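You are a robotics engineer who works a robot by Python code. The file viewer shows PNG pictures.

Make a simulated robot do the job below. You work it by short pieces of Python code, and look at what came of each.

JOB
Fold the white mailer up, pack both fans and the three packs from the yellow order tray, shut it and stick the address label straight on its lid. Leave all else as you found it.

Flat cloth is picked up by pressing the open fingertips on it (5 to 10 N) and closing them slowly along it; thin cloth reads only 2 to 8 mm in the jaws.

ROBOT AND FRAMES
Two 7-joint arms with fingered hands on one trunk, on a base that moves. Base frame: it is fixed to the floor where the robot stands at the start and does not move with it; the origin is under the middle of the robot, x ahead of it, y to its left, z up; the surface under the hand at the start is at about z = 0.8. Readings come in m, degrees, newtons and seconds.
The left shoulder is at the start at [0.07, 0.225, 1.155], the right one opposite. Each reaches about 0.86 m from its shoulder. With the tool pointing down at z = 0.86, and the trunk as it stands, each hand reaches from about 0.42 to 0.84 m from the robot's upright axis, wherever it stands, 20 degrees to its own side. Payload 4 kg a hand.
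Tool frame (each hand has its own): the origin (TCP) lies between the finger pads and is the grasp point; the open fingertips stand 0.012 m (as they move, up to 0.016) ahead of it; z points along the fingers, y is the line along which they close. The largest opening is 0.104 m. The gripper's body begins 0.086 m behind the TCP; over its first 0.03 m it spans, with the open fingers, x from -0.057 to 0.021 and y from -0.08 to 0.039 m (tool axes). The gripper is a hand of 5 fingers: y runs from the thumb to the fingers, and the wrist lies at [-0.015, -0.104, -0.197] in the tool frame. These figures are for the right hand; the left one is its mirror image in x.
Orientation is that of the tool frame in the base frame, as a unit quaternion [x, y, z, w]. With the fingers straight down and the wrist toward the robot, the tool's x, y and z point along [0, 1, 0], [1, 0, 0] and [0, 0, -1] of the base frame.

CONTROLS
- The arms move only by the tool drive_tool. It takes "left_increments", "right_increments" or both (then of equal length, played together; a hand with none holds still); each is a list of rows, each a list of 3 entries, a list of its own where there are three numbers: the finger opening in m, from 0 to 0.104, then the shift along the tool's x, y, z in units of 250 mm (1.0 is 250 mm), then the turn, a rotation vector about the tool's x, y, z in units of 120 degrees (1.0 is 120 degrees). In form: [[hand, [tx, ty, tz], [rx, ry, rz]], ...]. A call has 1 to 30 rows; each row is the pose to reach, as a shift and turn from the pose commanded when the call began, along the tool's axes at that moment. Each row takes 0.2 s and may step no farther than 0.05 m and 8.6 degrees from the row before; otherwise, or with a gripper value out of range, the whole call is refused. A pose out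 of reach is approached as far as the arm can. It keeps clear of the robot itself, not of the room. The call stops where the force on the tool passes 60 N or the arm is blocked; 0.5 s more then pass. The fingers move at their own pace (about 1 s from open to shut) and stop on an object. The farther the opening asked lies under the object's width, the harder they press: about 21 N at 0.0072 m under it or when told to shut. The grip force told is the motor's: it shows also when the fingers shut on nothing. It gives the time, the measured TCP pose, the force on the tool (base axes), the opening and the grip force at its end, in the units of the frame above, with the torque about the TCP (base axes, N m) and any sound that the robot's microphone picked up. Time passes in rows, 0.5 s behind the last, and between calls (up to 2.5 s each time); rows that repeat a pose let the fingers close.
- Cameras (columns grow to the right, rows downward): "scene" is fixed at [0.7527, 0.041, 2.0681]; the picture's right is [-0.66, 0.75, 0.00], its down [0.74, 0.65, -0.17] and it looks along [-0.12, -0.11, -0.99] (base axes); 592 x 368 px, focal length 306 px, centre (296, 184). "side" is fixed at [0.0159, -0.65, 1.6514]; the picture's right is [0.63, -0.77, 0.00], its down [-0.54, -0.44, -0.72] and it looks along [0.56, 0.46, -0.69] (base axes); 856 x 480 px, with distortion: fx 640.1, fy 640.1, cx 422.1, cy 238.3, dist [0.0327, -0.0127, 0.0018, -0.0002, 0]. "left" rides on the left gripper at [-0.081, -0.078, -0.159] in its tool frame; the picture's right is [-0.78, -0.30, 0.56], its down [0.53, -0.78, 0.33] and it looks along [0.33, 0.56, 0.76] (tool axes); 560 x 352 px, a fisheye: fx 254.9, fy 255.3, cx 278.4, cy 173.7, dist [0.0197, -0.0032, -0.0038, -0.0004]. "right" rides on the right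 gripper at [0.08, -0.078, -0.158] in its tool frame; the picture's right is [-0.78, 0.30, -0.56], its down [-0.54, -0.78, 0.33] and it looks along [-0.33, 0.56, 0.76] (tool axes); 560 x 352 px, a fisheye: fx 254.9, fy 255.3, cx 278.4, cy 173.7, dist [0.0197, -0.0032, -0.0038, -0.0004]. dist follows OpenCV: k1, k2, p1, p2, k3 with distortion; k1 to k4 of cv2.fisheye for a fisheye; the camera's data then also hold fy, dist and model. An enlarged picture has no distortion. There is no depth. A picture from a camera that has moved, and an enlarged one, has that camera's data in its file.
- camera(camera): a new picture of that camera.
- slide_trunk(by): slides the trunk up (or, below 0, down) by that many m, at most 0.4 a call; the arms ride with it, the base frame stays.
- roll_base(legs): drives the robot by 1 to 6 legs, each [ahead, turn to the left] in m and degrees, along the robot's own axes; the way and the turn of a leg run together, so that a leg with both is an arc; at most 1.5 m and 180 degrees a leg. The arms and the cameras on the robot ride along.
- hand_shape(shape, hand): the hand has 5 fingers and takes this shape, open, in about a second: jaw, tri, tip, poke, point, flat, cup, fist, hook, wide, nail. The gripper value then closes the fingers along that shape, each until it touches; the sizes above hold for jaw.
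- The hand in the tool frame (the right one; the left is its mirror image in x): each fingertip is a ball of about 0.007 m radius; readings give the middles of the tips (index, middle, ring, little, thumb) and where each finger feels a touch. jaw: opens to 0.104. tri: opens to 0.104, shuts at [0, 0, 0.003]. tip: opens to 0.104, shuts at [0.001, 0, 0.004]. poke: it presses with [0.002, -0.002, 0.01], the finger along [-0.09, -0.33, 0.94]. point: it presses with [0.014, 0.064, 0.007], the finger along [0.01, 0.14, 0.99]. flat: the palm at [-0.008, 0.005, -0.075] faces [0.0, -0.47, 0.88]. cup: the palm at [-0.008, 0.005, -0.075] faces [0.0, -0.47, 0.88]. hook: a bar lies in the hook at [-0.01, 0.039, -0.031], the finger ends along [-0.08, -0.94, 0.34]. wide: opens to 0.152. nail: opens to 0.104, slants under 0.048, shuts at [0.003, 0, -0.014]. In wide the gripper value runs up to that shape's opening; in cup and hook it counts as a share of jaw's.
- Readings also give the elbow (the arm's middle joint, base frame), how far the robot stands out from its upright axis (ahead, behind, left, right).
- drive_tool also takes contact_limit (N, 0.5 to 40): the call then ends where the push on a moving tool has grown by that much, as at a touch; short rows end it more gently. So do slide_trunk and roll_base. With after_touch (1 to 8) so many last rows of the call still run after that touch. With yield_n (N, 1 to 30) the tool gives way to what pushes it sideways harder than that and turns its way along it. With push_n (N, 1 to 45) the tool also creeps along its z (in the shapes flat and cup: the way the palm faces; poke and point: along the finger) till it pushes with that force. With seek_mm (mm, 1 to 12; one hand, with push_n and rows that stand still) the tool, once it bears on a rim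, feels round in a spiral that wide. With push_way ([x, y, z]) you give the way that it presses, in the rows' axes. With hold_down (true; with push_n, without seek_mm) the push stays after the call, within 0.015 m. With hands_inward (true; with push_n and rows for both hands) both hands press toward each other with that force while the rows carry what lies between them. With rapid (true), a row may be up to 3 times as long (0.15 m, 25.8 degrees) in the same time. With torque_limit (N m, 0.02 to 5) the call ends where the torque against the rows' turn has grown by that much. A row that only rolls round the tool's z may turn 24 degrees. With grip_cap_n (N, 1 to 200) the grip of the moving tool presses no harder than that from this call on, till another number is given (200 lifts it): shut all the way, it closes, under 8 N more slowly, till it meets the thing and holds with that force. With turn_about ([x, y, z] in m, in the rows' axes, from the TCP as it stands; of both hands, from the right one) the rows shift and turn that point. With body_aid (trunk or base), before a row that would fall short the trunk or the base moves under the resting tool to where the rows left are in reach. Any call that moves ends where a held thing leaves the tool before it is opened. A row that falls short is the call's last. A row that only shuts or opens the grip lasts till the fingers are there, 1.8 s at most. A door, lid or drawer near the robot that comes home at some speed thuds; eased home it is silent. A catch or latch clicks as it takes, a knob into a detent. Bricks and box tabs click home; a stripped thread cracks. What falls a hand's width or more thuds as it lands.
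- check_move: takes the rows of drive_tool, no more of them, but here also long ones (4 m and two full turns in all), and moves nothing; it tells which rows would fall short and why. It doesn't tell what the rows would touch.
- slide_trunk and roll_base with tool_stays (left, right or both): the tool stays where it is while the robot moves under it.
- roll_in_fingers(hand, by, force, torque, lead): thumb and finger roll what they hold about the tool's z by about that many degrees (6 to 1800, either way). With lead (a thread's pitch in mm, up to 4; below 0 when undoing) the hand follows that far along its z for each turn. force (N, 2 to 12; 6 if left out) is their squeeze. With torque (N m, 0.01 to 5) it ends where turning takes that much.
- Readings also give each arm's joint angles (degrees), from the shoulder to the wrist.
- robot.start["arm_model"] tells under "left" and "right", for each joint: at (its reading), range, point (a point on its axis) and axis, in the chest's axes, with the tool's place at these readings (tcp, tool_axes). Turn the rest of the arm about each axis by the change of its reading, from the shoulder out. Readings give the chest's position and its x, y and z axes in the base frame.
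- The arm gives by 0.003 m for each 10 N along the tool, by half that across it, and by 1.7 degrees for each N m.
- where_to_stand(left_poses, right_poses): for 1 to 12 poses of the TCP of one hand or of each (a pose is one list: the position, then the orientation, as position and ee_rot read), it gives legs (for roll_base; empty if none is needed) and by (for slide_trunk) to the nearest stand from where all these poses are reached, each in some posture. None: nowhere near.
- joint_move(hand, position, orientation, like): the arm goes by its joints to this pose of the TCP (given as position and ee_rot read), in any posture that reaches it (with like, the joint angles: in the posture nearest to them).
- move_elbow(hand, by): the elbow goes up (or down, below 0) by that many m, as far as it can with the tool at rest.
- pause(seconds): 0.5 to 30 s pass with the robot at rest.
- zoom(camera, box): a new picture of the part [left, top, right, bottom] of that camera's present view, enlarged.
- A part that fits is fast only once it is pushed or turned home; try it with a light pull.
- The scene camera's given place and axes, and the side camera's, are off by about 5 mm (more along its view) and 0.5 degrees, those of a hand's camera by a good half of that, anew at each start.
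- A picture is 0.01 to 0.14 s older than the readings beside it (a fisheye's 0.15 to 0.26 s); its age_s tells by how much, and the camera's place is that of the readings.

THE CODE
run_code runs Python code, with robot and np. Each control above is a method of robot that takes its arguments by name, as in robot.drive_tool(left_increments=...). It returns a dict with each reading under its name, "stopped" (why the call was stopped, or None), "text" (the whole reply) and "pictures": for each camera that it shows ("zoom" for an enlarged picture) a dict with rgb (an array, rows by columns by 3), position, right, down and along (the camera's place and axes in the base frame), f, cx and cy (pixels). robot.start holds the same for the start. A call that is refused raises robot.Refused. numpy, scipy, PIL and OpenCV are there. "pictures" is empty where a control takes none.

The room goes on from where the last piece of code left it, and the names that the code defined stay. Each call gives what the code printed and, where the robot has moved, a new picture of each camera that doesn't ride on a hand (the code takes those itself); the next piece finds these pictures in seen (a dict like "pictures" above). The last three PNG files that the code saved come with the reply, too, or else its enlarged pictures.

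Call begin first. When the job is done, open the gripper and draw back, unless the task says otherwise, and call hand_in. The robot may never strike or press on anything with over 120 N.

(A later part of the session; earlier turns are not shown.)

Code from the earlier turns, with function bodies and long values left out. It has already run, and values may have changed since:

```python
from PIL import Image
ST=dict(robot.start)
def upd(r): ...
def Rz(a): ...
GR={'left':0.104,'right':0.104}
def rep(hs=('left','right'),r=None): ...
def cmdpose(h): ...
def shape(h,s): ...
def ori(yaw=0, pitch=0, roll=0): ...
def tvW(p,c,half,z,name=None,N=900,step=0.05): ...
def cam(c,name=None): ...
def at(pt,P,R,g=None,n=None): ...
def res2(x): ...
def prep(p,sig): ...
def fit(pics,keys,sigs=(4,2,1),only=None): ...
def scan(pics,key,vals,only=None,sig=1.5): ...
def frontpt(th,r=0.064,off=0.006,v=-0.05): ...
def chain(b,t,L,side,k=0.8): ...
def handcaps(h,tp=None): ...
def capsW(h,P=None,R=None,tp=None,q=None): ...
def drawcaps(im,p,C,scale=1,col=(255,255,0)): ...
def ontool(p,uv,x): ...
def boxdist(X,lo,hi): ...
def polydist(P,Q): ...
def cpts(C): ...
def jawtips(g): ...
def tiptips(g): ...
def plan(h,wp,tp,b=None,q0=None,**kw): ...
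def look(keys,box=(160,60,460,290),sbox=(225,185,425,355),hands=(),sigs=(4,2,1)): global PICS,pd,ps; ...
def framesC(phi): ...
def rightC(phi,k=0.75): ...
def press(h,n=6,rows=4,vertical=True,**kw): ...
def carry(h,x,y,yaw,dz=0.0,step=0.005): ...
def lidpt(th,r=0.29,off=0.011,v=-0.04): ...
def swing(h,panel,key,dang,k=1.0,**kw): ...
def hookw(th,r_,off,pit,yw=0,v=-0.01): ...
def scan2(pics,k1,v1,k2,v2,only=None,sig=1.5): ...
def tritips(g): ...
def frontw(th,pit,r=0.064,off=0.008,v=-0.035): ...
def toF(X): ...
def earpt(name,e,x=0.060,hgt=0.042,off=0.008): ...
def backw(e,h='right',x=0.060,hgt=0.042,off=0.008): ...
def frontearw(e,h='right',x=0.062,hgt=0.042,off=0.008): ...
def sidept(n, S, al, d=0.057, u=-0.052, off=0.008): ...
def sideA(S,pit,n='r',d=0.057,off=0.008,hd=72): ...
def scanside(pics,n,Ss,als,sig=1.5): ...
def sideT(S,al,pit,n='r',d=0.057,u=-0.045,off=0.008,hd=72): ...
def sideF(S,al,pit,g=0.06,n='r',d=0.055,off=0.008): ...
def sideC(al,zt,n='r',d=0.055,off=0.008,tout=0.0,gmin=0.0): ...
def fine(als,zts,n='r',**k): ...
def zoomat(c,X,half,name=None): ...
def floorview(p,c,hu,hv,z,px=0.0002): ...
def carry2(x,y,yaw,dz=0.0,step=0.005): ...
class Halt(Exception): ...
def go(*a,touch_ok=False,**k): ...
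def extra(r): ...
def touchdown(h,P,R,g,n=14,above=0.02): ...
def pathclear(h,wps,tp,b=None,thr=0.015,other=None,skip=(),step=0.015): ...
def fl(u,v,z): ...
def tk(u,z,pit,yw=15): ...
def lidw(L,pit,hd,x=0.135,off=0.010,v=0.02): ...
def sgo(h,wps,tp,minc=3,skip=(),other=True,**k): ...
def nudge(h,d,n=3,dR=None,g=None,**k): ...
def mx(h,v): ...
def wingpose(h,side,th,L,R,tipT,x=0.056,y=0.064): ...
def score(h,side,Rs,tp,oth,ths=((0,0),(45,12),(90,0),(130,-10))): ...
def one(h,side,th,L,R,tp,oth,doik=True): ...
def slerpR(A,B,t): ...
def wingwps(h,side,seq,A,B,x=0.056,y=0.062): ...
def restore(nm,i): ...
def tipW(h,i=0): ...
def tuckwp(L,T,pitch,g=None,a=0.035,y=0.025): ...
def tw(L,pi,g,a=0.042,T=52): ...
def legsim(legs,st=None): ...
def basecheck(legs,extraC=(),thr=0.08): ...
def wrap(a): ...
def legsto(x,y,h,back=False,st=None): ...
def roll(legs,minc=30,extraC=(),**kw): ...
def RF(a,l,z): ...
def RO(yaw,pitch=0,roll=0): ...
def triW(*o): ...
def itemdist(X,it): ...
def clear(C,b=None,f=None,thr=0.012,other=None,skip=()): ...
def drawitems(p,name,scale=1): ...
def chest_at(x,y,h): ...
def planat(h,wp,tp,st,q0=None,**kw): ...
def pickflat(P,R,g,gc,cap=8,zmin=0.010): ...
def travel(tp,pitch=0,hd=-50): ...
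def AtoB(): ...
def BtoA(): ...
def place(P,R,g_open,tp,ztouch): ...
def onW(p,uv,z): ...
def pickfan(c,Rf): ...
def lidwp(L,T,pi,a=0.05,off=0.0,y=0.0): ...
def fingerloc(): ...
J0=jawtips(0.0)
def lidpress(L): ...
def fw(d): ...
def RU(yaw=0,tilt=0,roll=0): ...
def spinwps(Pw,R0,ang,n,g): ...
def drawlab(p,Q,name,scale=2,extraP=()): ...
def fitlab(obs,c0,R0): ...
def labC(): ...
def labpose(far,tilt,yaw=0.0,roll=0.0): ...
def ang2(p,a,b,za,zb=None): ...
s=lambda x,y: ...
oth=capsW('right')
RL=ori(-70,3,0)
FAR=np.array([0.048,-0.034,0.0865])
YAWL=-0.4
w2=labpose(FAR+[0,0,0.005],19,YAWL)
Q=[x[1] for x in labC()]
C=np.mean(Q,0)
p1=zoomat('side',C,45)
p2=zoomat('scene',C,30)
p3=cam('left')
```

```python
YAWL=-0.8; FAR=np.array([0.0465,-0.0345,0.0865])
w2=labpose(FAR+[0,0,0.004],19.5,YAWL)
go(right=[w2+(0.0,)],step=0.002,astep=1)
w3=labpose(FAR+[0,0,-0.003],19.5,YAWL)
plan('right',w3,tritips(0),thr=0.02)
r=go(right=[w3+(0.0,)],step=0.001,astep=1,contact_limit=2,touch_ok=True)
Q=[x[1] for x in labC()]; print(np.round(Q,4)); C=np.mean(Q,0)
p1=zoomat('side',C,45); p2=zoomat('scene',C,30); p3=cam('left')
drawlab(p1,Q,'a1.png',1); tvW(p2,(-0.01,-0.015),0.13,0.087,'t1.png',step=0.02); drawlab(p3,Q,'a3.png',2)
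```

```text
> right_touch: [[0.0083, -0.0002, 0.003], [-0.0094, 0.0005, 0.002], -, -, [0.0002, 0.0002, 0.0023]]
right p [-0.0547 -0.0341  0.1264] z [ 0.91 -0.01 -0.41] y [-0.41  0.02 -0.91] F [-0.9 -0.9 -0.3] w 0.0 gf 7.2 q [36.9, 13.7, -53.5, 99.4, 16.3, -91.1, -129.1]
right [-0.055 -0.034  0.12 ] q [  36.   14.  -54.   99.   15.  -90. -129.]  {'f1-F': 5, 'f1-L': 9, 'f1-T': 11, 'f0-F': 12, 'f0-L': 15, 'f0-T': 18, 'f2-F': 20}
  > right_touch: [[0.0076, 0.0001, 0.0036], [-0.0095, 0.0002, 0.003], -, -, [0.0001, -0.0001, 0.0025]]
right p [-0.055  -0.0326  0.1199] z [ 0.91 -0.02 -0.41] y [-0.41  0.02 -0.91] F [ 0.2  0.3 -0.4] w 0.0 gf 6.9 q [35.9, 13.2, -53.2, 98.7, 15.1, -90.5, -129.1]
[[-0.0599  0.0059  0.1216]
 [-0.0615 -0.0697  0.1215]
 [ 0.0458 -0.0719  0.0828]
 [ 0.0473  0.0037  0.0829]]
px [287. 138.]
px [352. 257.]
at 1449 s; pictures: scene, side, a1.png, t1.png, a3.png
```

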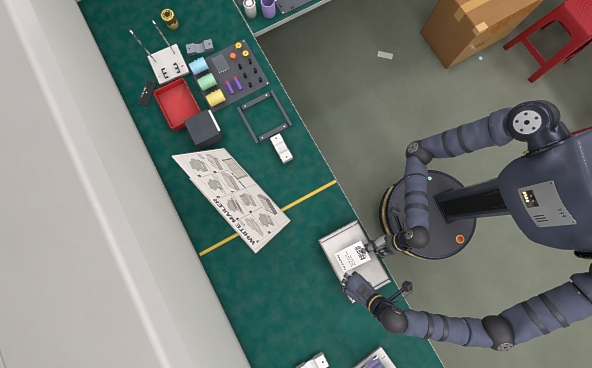

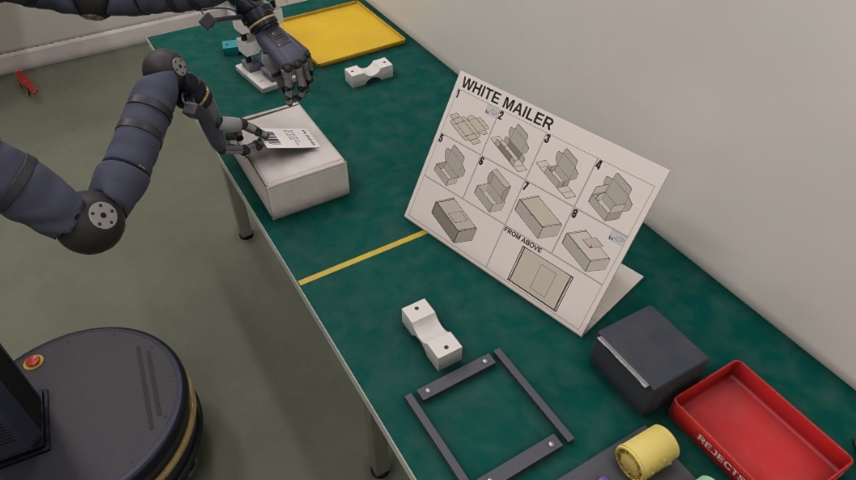

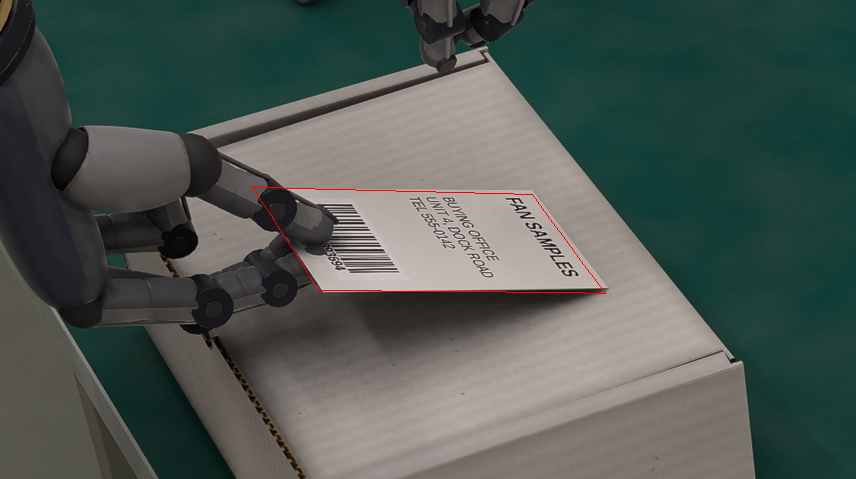

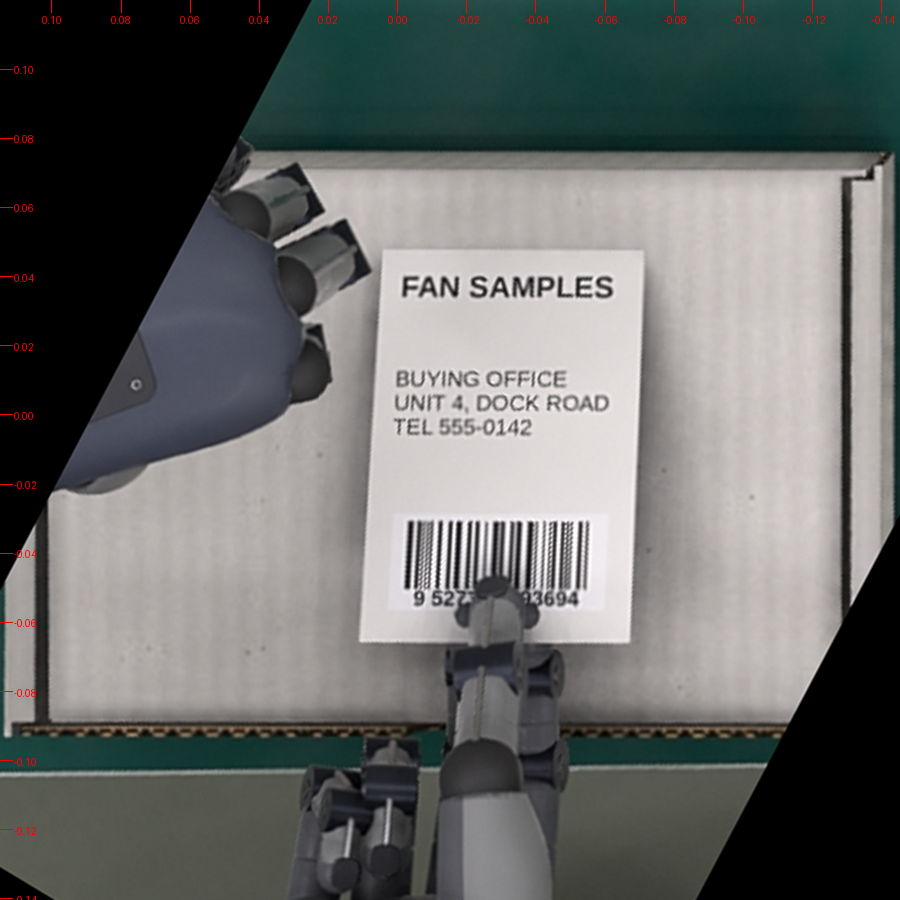

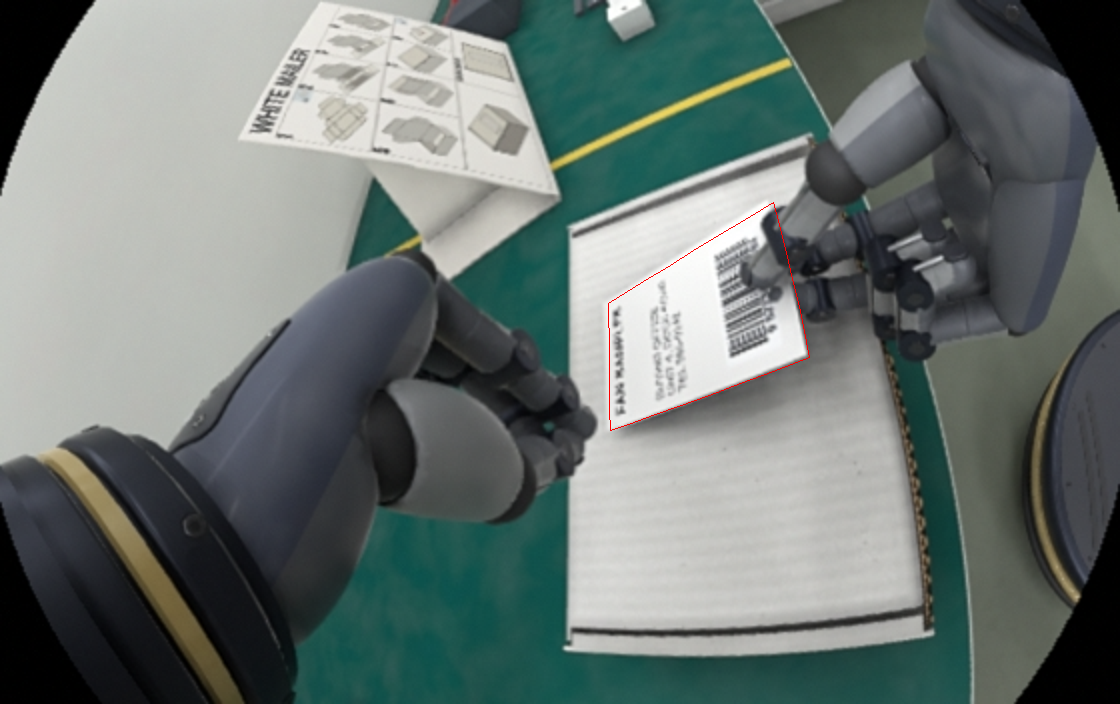

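```python
def shots(C=(-0.01,-0.034,0.09),z=0.087):
    global p1,p2,p3
    p1=zoomat('side',np.array(C),45,'a1.png'); p2=zoomat('scene',np.array(C),32); p3=cam('left')
    tvW(p2,(-0.01,-0.015),0.13,z,'t1.png',step=0.02)
    Image.fromarray(p3['rgb']).resize((1120,704),Image.BICUBIC).save('a3.png')
Pc,Rc=cmdpose('right')
r=go(right=[(Pc+[0,0,0.001],Rc,0.008,3)],step=0.002)
print(np.round(ST['right_fingertips'],4))
shots()
```

```text
right p [-0.0558 -0.0335  0.121 ] z [ 0.91 -0.02 -0.41] y [-0.41  0.02 -0.91] F [-0.2 -0.3 -0.2] w 0.0086 gf 0.0 q [36.0, 13.2, -53.2, 98.7, 15.1, -90.7, -129.1]
[[ 0.0086  0.0113  0.004 ]
 [-0.009   0.0105  0.004 ]
 [-0.025  -0.0084 -0.057 ]
 [-0.0361 -0.0094 -0.0617]
 [ 0.0001 -0.0118  0.0023]]
px [287. 144.]
px [352. 256.]
at 1450 s; pictures: scene, side, a1.png, t1.png, a3.png
```

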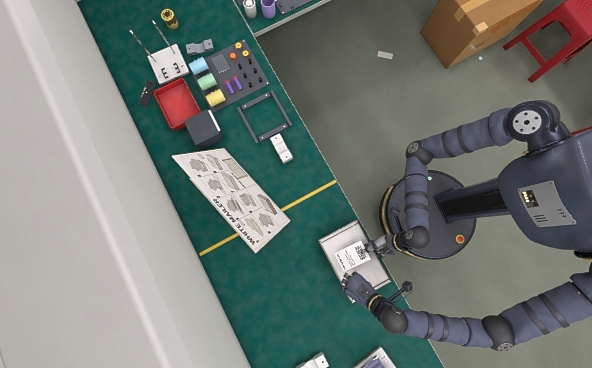

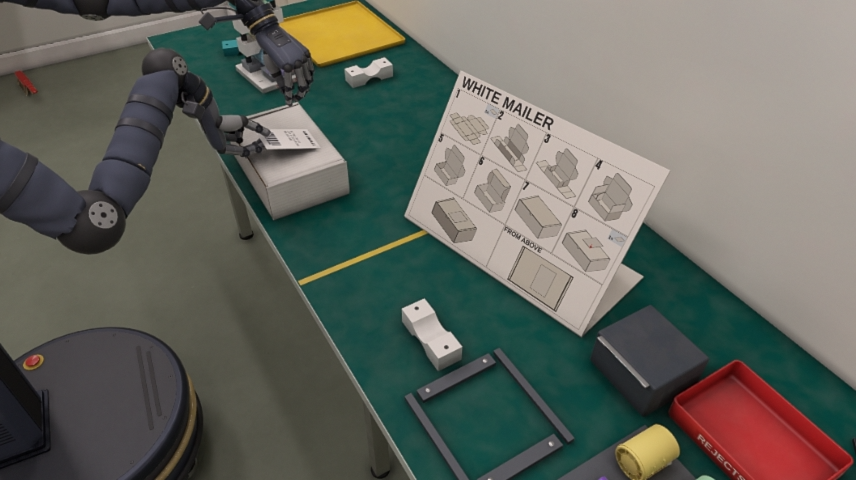

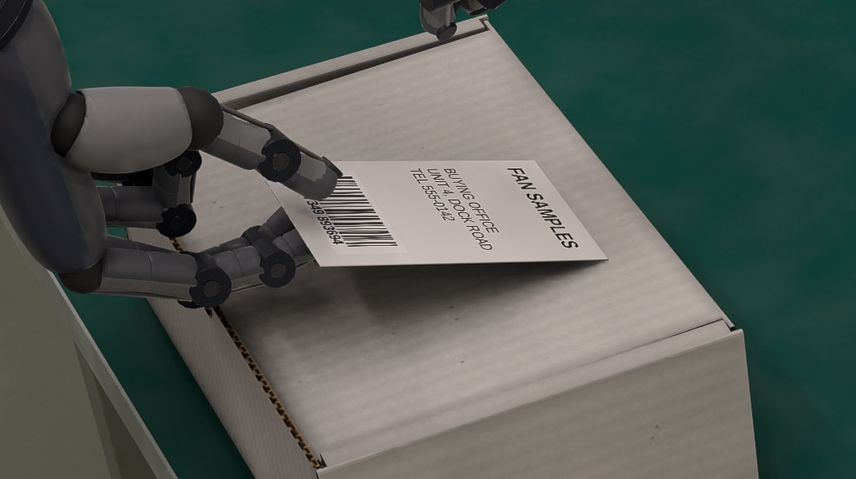

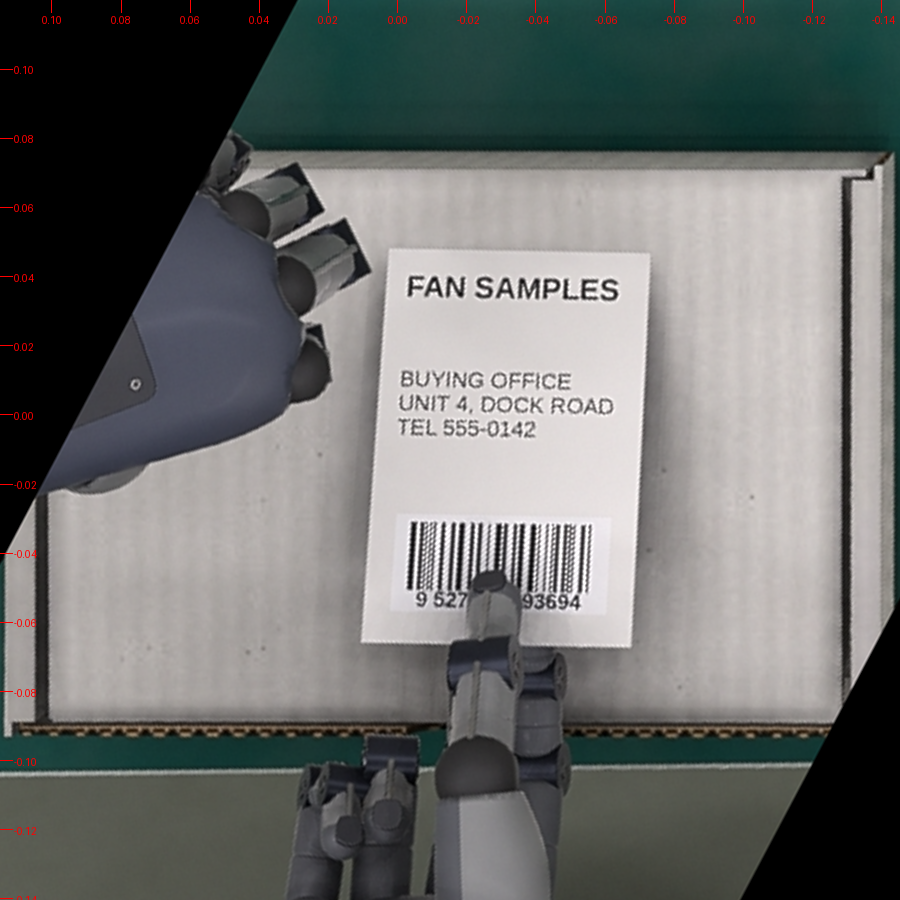

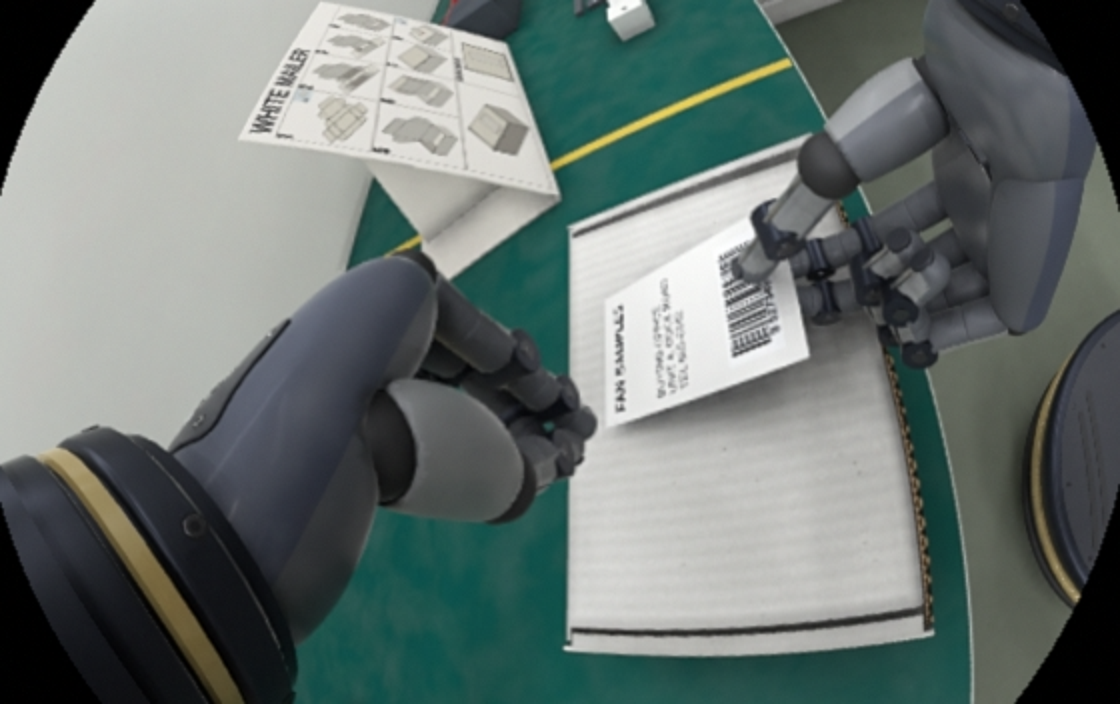

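```python
Pc,Rc=cmdpose('right')
r=go(right=[(Pc+[0,-0.002,0],Rc,0.008),(Pc+[-0.003,-0.002,0],Rc,0.008)],step=0.001)
shots()
```

```text
right p [-0.0588 -0.0356  0.12  ] z [ 0.91 -0.02 -0.41] y [-0.41  0.02 -0.91] F [-0.3  0.6  0.1] w 0.0086 gf 0.1 q [35.7, 13.7, -53.2, 99.6, 15.1, -90.9, -128.9]
px [287. 144.]
px [352. 256.]
at 1452 s; pictures: scene, side, a1.png, t1.png, a3.png
```

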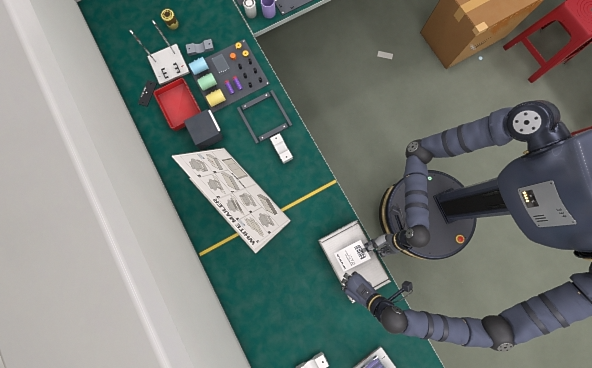

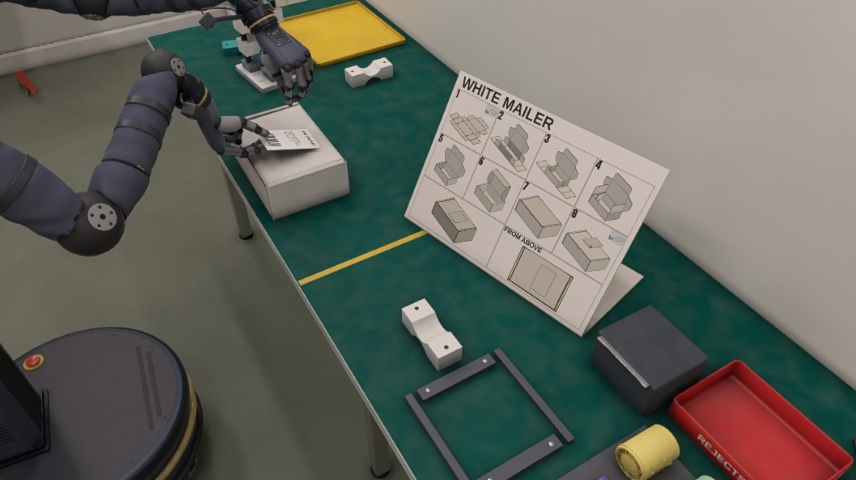

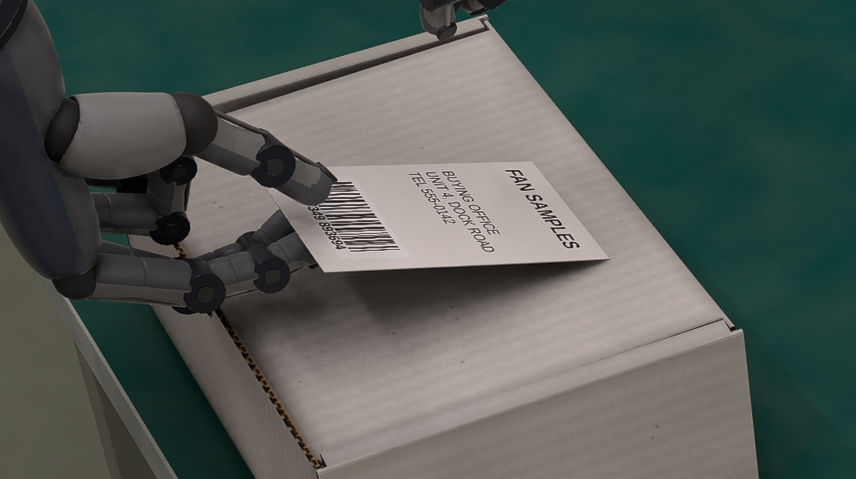

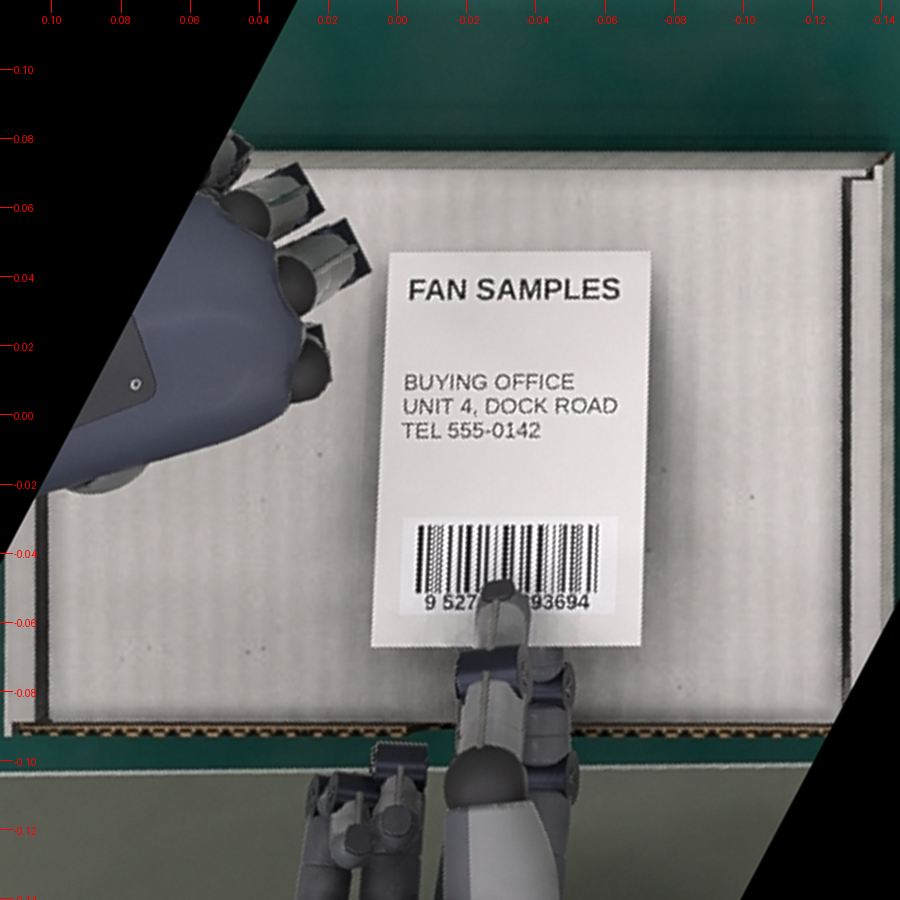

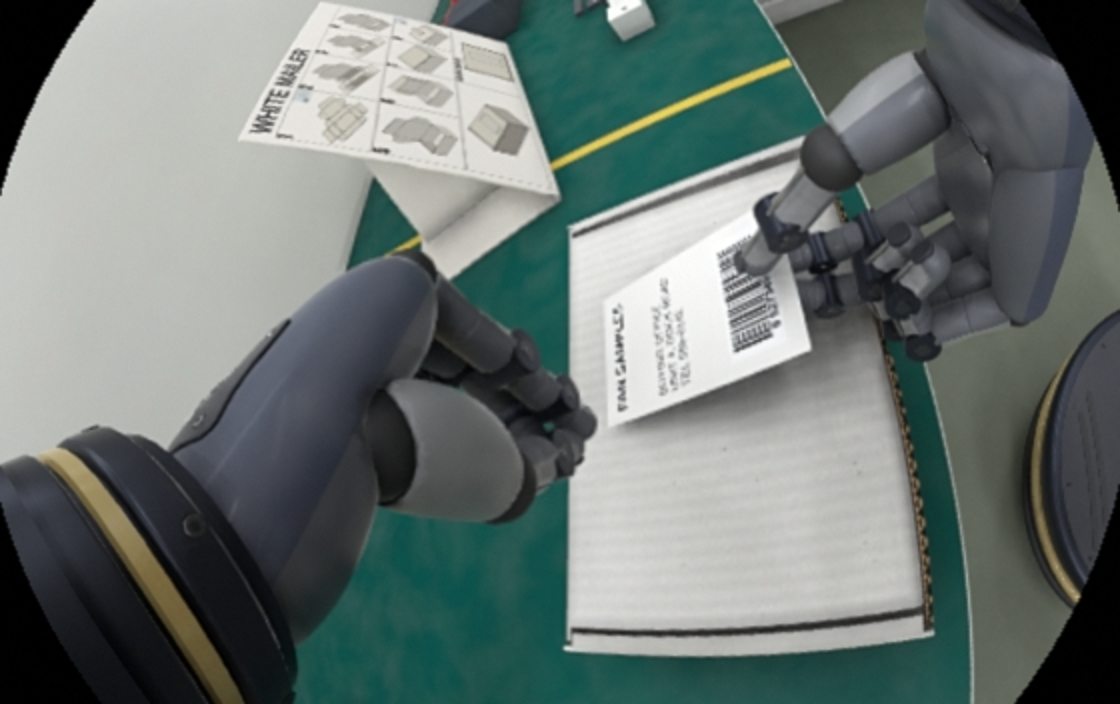

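```python
Pc,Rc=cmdpose('right')
r=go(right=[(Pc+[-0.007,0,-0.001],Rc,0.008)],step=0.0007)
shots()
```

```text
right p [-0.0654 -0.0357  0.12  ] z [ 0.91 -0.02 -0.41] y [-0.41  0.02 -0.91] F [-0.4 -0.   0.3] w 0.0086 gf 0.0 q [35.0, 14.3, -53.5, 101.1, 14.9, -91.4, -128.4]
px [287. 144.]
px [352. 256.]
at 1454 s; pictures: scene, side, a1.png, t1.png, a3.png
```

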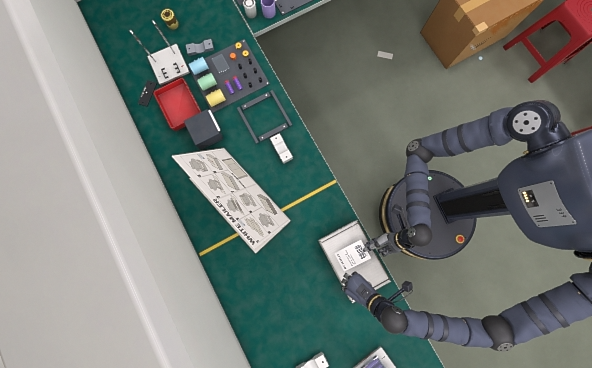

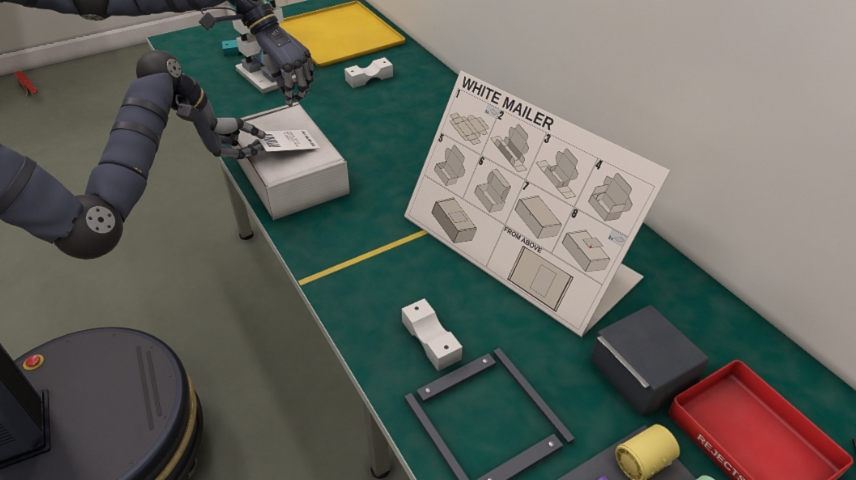

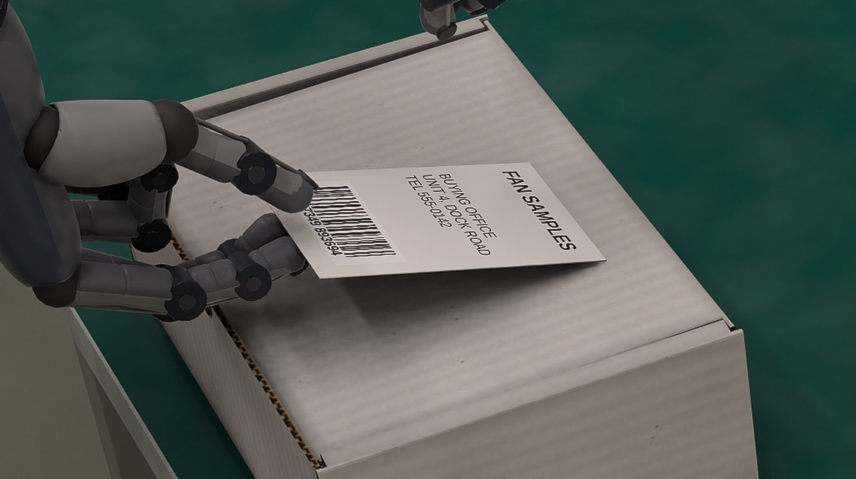

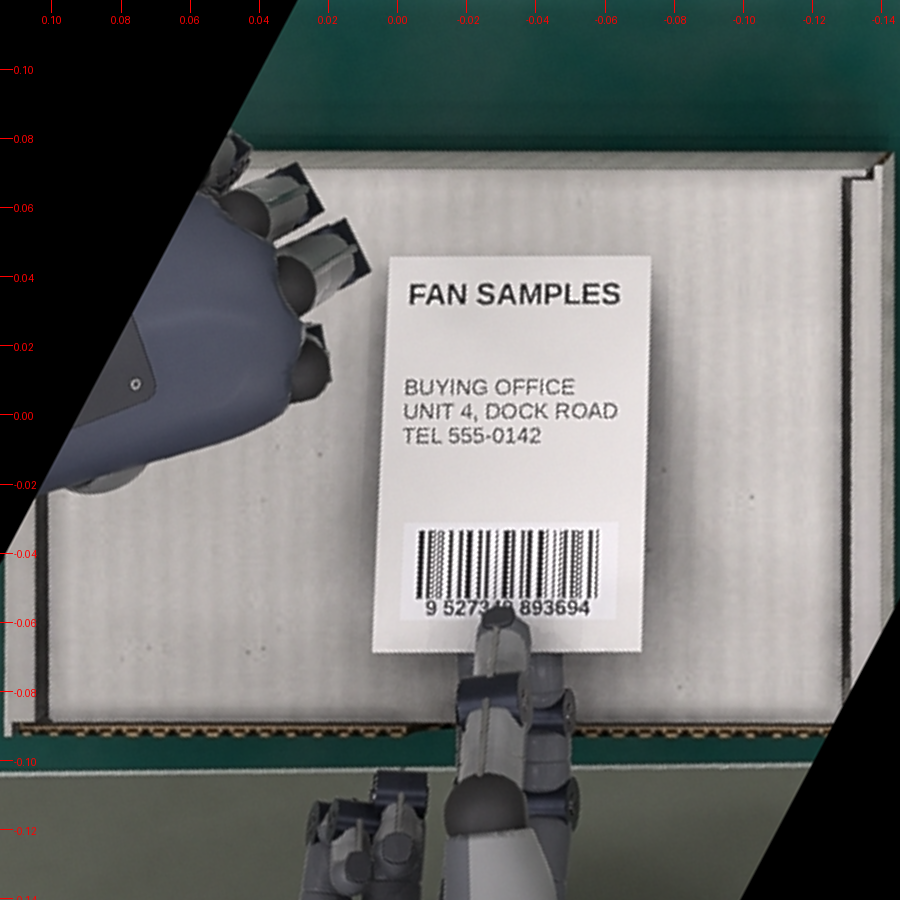

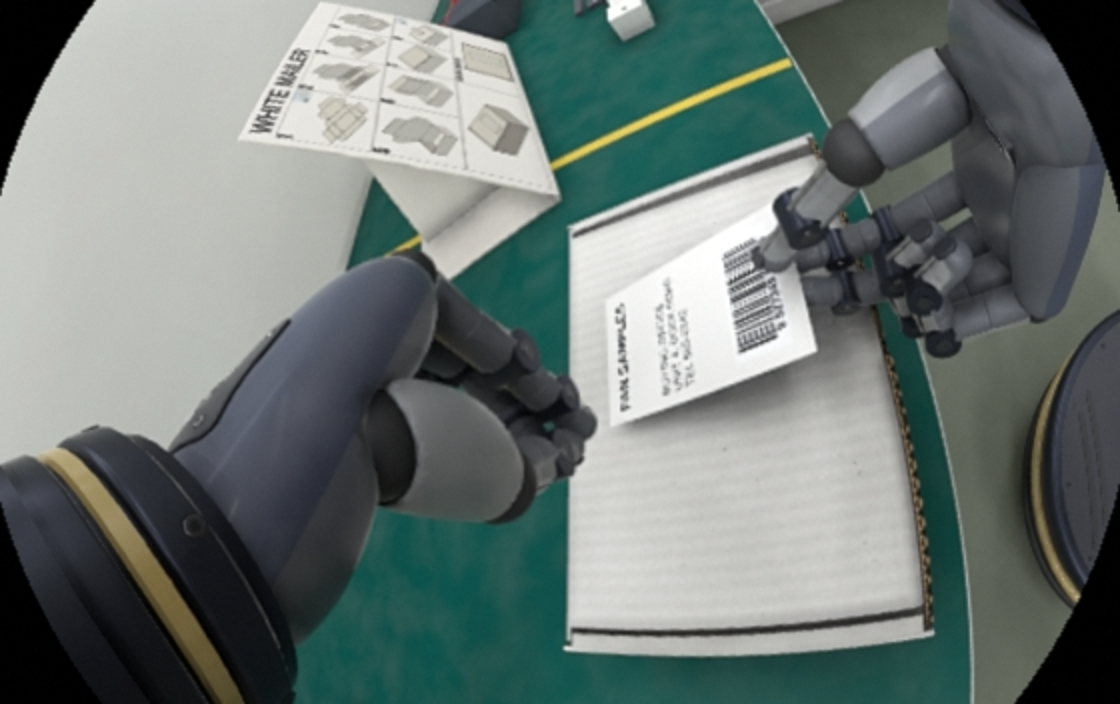

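```python
Pc,Rc=cmdpose('right')
wa=(Pc+[-0.001,0,-0.003],Rc,0.008); wb=(Pc+[-0.016,0,-0.007],Rc,0.008)
plan('right',wa,tritips(0.008),thr=0.015); plan('right',wb,tritips(0.008),thr=0.015)
r=go(right=[wa,wb],step=0.0009,contact_limit=2,touch_ok=True)
shots()
```

```text
right [-0.066 -0.036  0.117] q [  35.   14.  -54.  101.   15.  -91. -128.]  {'f1-F': 1, 'f1-L': 4, 'f0-F': 7, 'f1-T': 7, 'f0-L': 9, 'f0-T': 12}
right [-0.081 -0.036  0.113] q [  33.   15.  -54.  104.   14.  -92. -127.]  {'f1-F': -2, 'f0-F': 3, 'f1-L': 4, 'f1-T': 5, 'f0-L': 9, 'f0-T': 10}
right p [-0.0819 -0.0346  0.1125] z [ 0.91 -0.02 -0.41] y [-0.41  0.02 -0.91] F [ 0.   0.  -0.7] w 0.0086 gf 0.0 q [33.1, 15.3, -54.5, 103.6, 13.8, -91.6, -127.0]
px [287. 144.]
px [352. 256.]
at 1459 s; pictures: scene, side, a1.png, t1.png, a3.png
```

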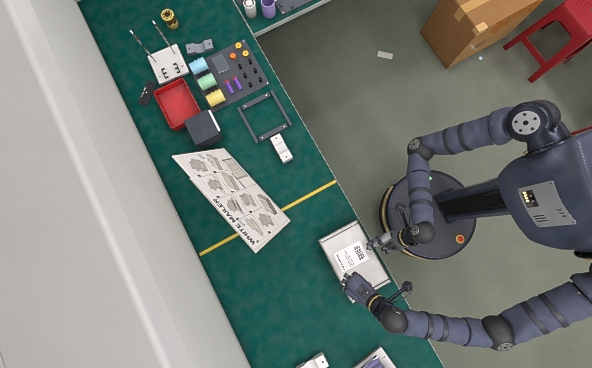

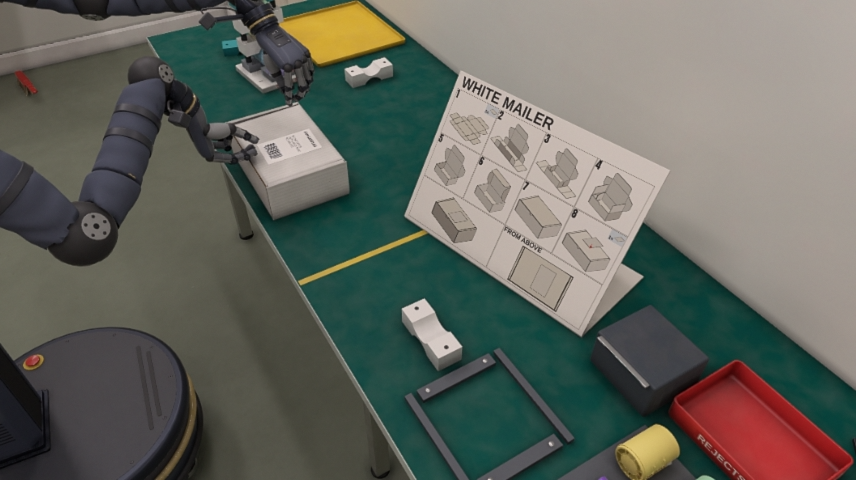

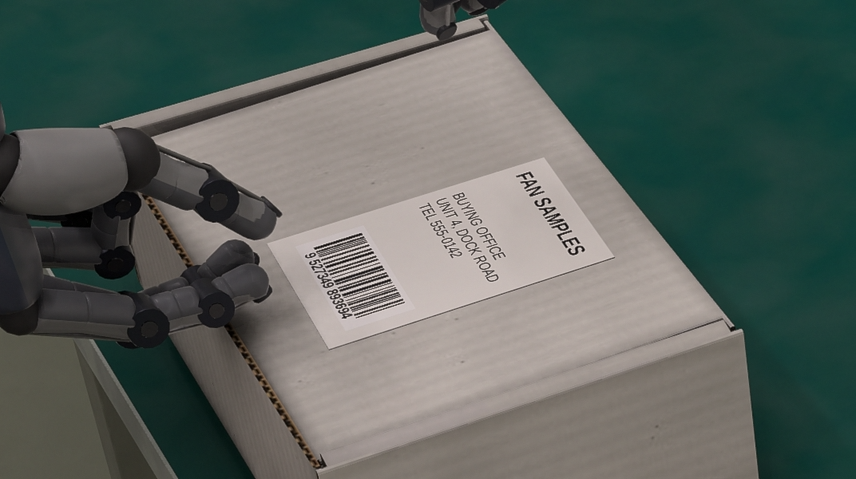

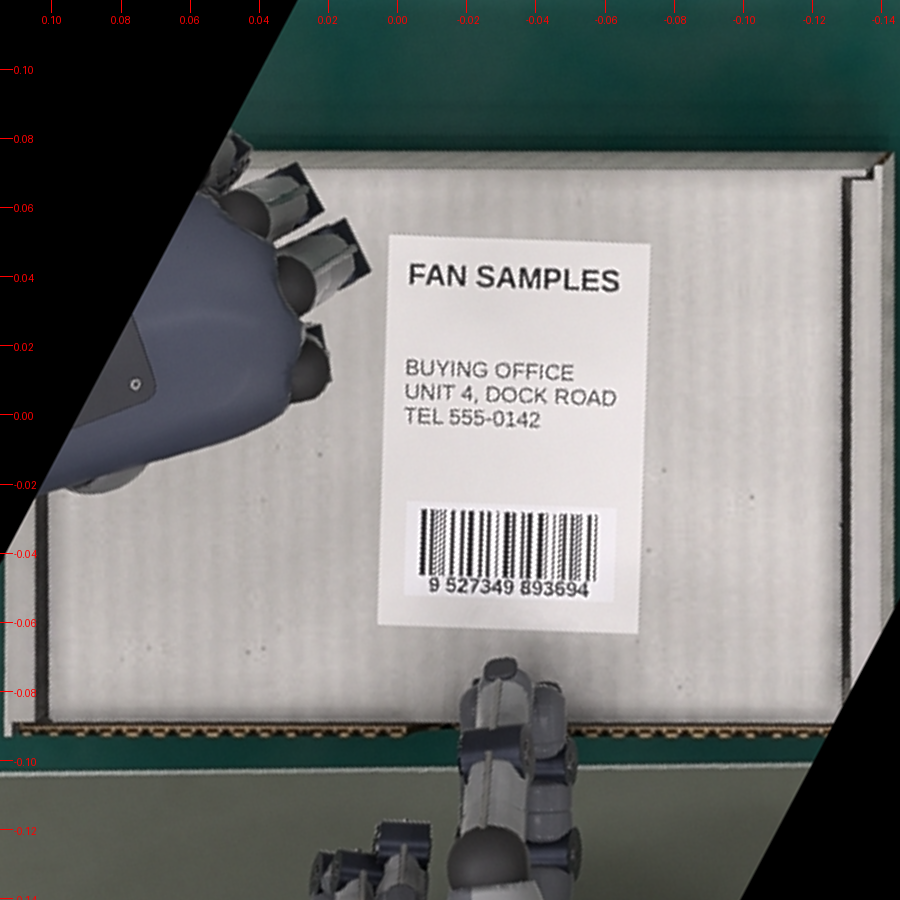

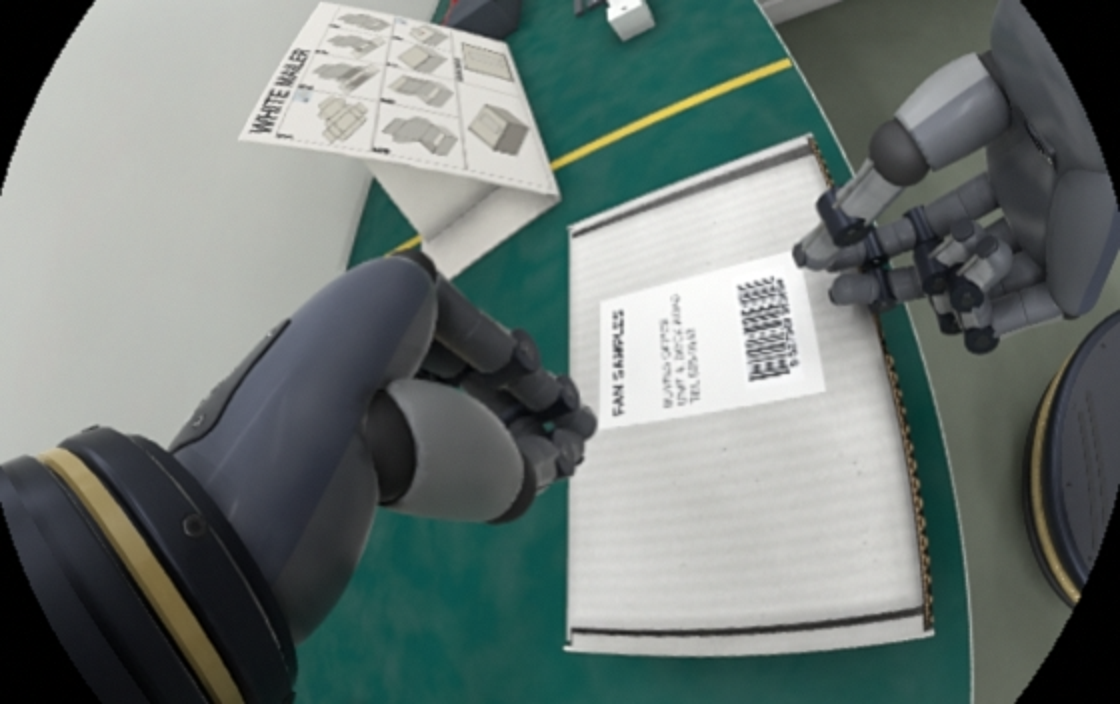

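```python
Pc,Rc=cmdpose('right')
sgo('right',[(Pc+[-0.01,0,0.02],Rc,0.008),(np.array([-0.16,-0.16,0.20]),RU(0,10),0.03)],tritips(0.01),minc=-3,step=0.02)
shape('left','poke')
print(np.round(ST['left_fingertips'],4)); rep('left')
PK=np.array([-0.002,-0.002,0.01])
RL=ori(-60,10,0)
tp=np.array(ST['left_fingertips'])*[-1,1,1]
w=at(PK,[-0.05,-0.032,0.10],RL,GR['left'])
plan('left',w,tp,thr=0.03,other=capsW('right'))
```

```text
right path 13 {'f1-F': (8, 0)}
right p [-0.1582 -0.1624  0.2014] z [ 0.99  0.01 -0.17] y [-0.17  0.   -0.99] F [0.7 0.8 0.1] w 0.0303 gf 0.0 q [20.9, 43.7, -45.0, 136.7, 12.7, -86.3, -125.4]
[[-0.0019  0.003   0.0038]
 [ 0.0096 -0.0033 -0.046 ]
 [ 0.025  -0.006  -0.0519]
 [ 0.0391 -0.0091 -0.0564]
 [-0.0099  0.0003 -0.038 ]]
left p [0.0292 0.029  0.1514] z [ 0.02 -0.05 -1.  ] y [ 0.34 -0.94  0.05] F [0.1 1.2 0.4] w 0.0001 gf 0.1 q [59.1, 15.1, -52.1, 61.7, 72.1, -63.8, -35.1]
left [-0.048 -0.031  0.11 ] q [ 43.  15. -51.  84.  48. -55.  -9.]  {'f0-L': 17}
at 1463 s; pictures: scene, side
```

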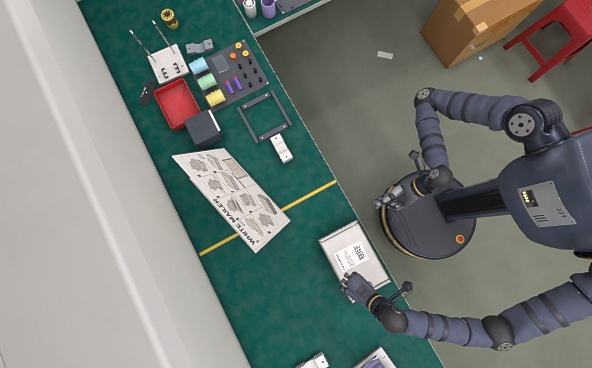

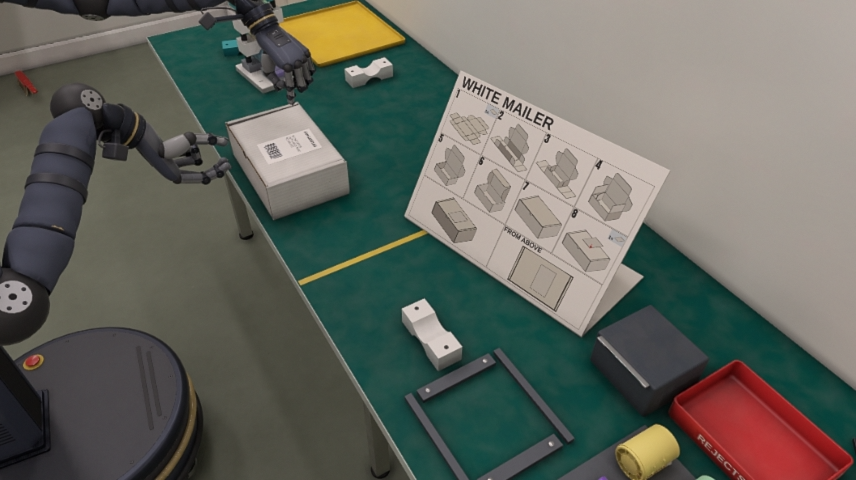

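```python
TIP=np.array([-0.0019,0.003,0.0038])
def tipgo(u,v,z,**k):
    return go(left=[at(TIP,[u,v,z+0.007],RL,0.0)],**k)
tipgo(-0.051,-0.031,0.105,step=0.02)
tipgo(-0.051,-0.031,0.088,step=0.004)
def mf(t=1.0):
    r=upd(robot.pause(seconds=t)); 
    return np.round(Rz(20.8)@np.array(r.get('left_mean force',r['left_force'])),2), r.get('left_touch')
print(mf(2))
for z in np.arange(0.086,0.077,-0.0007):
    r=tipgo(-0.051,-0.031,z,step=0.002,quiet=True)
    f,t=mf(1.0); print(round(z,4),(tipW('left',0)-[0,0,0.007]).round(4),f,t)
    if t is not None: break
shots()
```

```text
left p [-0.0515 -0.0283  0.116 ] z [ 0.09 -0.15 -0.99] y [ 0.49 -0.86  0.17] F [ 0.3 -0.4 -0.2] w 0.0001 gf 0.0 q [45.6, 18.4, -56.0, 85.6, 50.7, -52.8, -5.7]
left p [-0.0517 -0.0263  0.0978] z [ 0.08 -0.15 -0.99] y [ 0.5  -0.85  0.17] F [ 0.4 -0.1 -0.1] w 0.0001 gf 0.0 q [44.3, 18.1, -56.4, 83.8, 50.1, -50.7, -6.6]
(array([0.01, 0.06, 0.08]), None)
0.086 [-0.0527 -0.0285  0.085 ] [0.08 0.17 0.12] None
0.0853 [-0.0523 -0.0284  0.0849] [ 0.05  0.03 -0.04] None
0.0846 [-0.0531 -0.0274  0.0852] [-0.39 -0.05 -0.21] None
0.0839 [-0.0538 -0.0284  0.0843] [-0.36 -0.34 -0.04] None
0.0832 [-0.0526 -0.0286  0.083 ] [ 0.02  0.03 -0.11] None
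0.0825 [-0.0527 -0.0292  0.0827] [ 0.12 -0.07  0.12] None
0.0818 [-0.0539 -0.0281  0.0829] [-0.   -0.02  0.01] None
0.0811 [-0.0524 -0.0279  0.0803] [0.07 0.16 1.3 ] [[-0.0051, 0.0043, 0.0108], None, None, None, None]
px [287. 144.]
px [352. 256.]
at 1480 s; pictures: scene, side, a1.png, t1.png, a3.png
```

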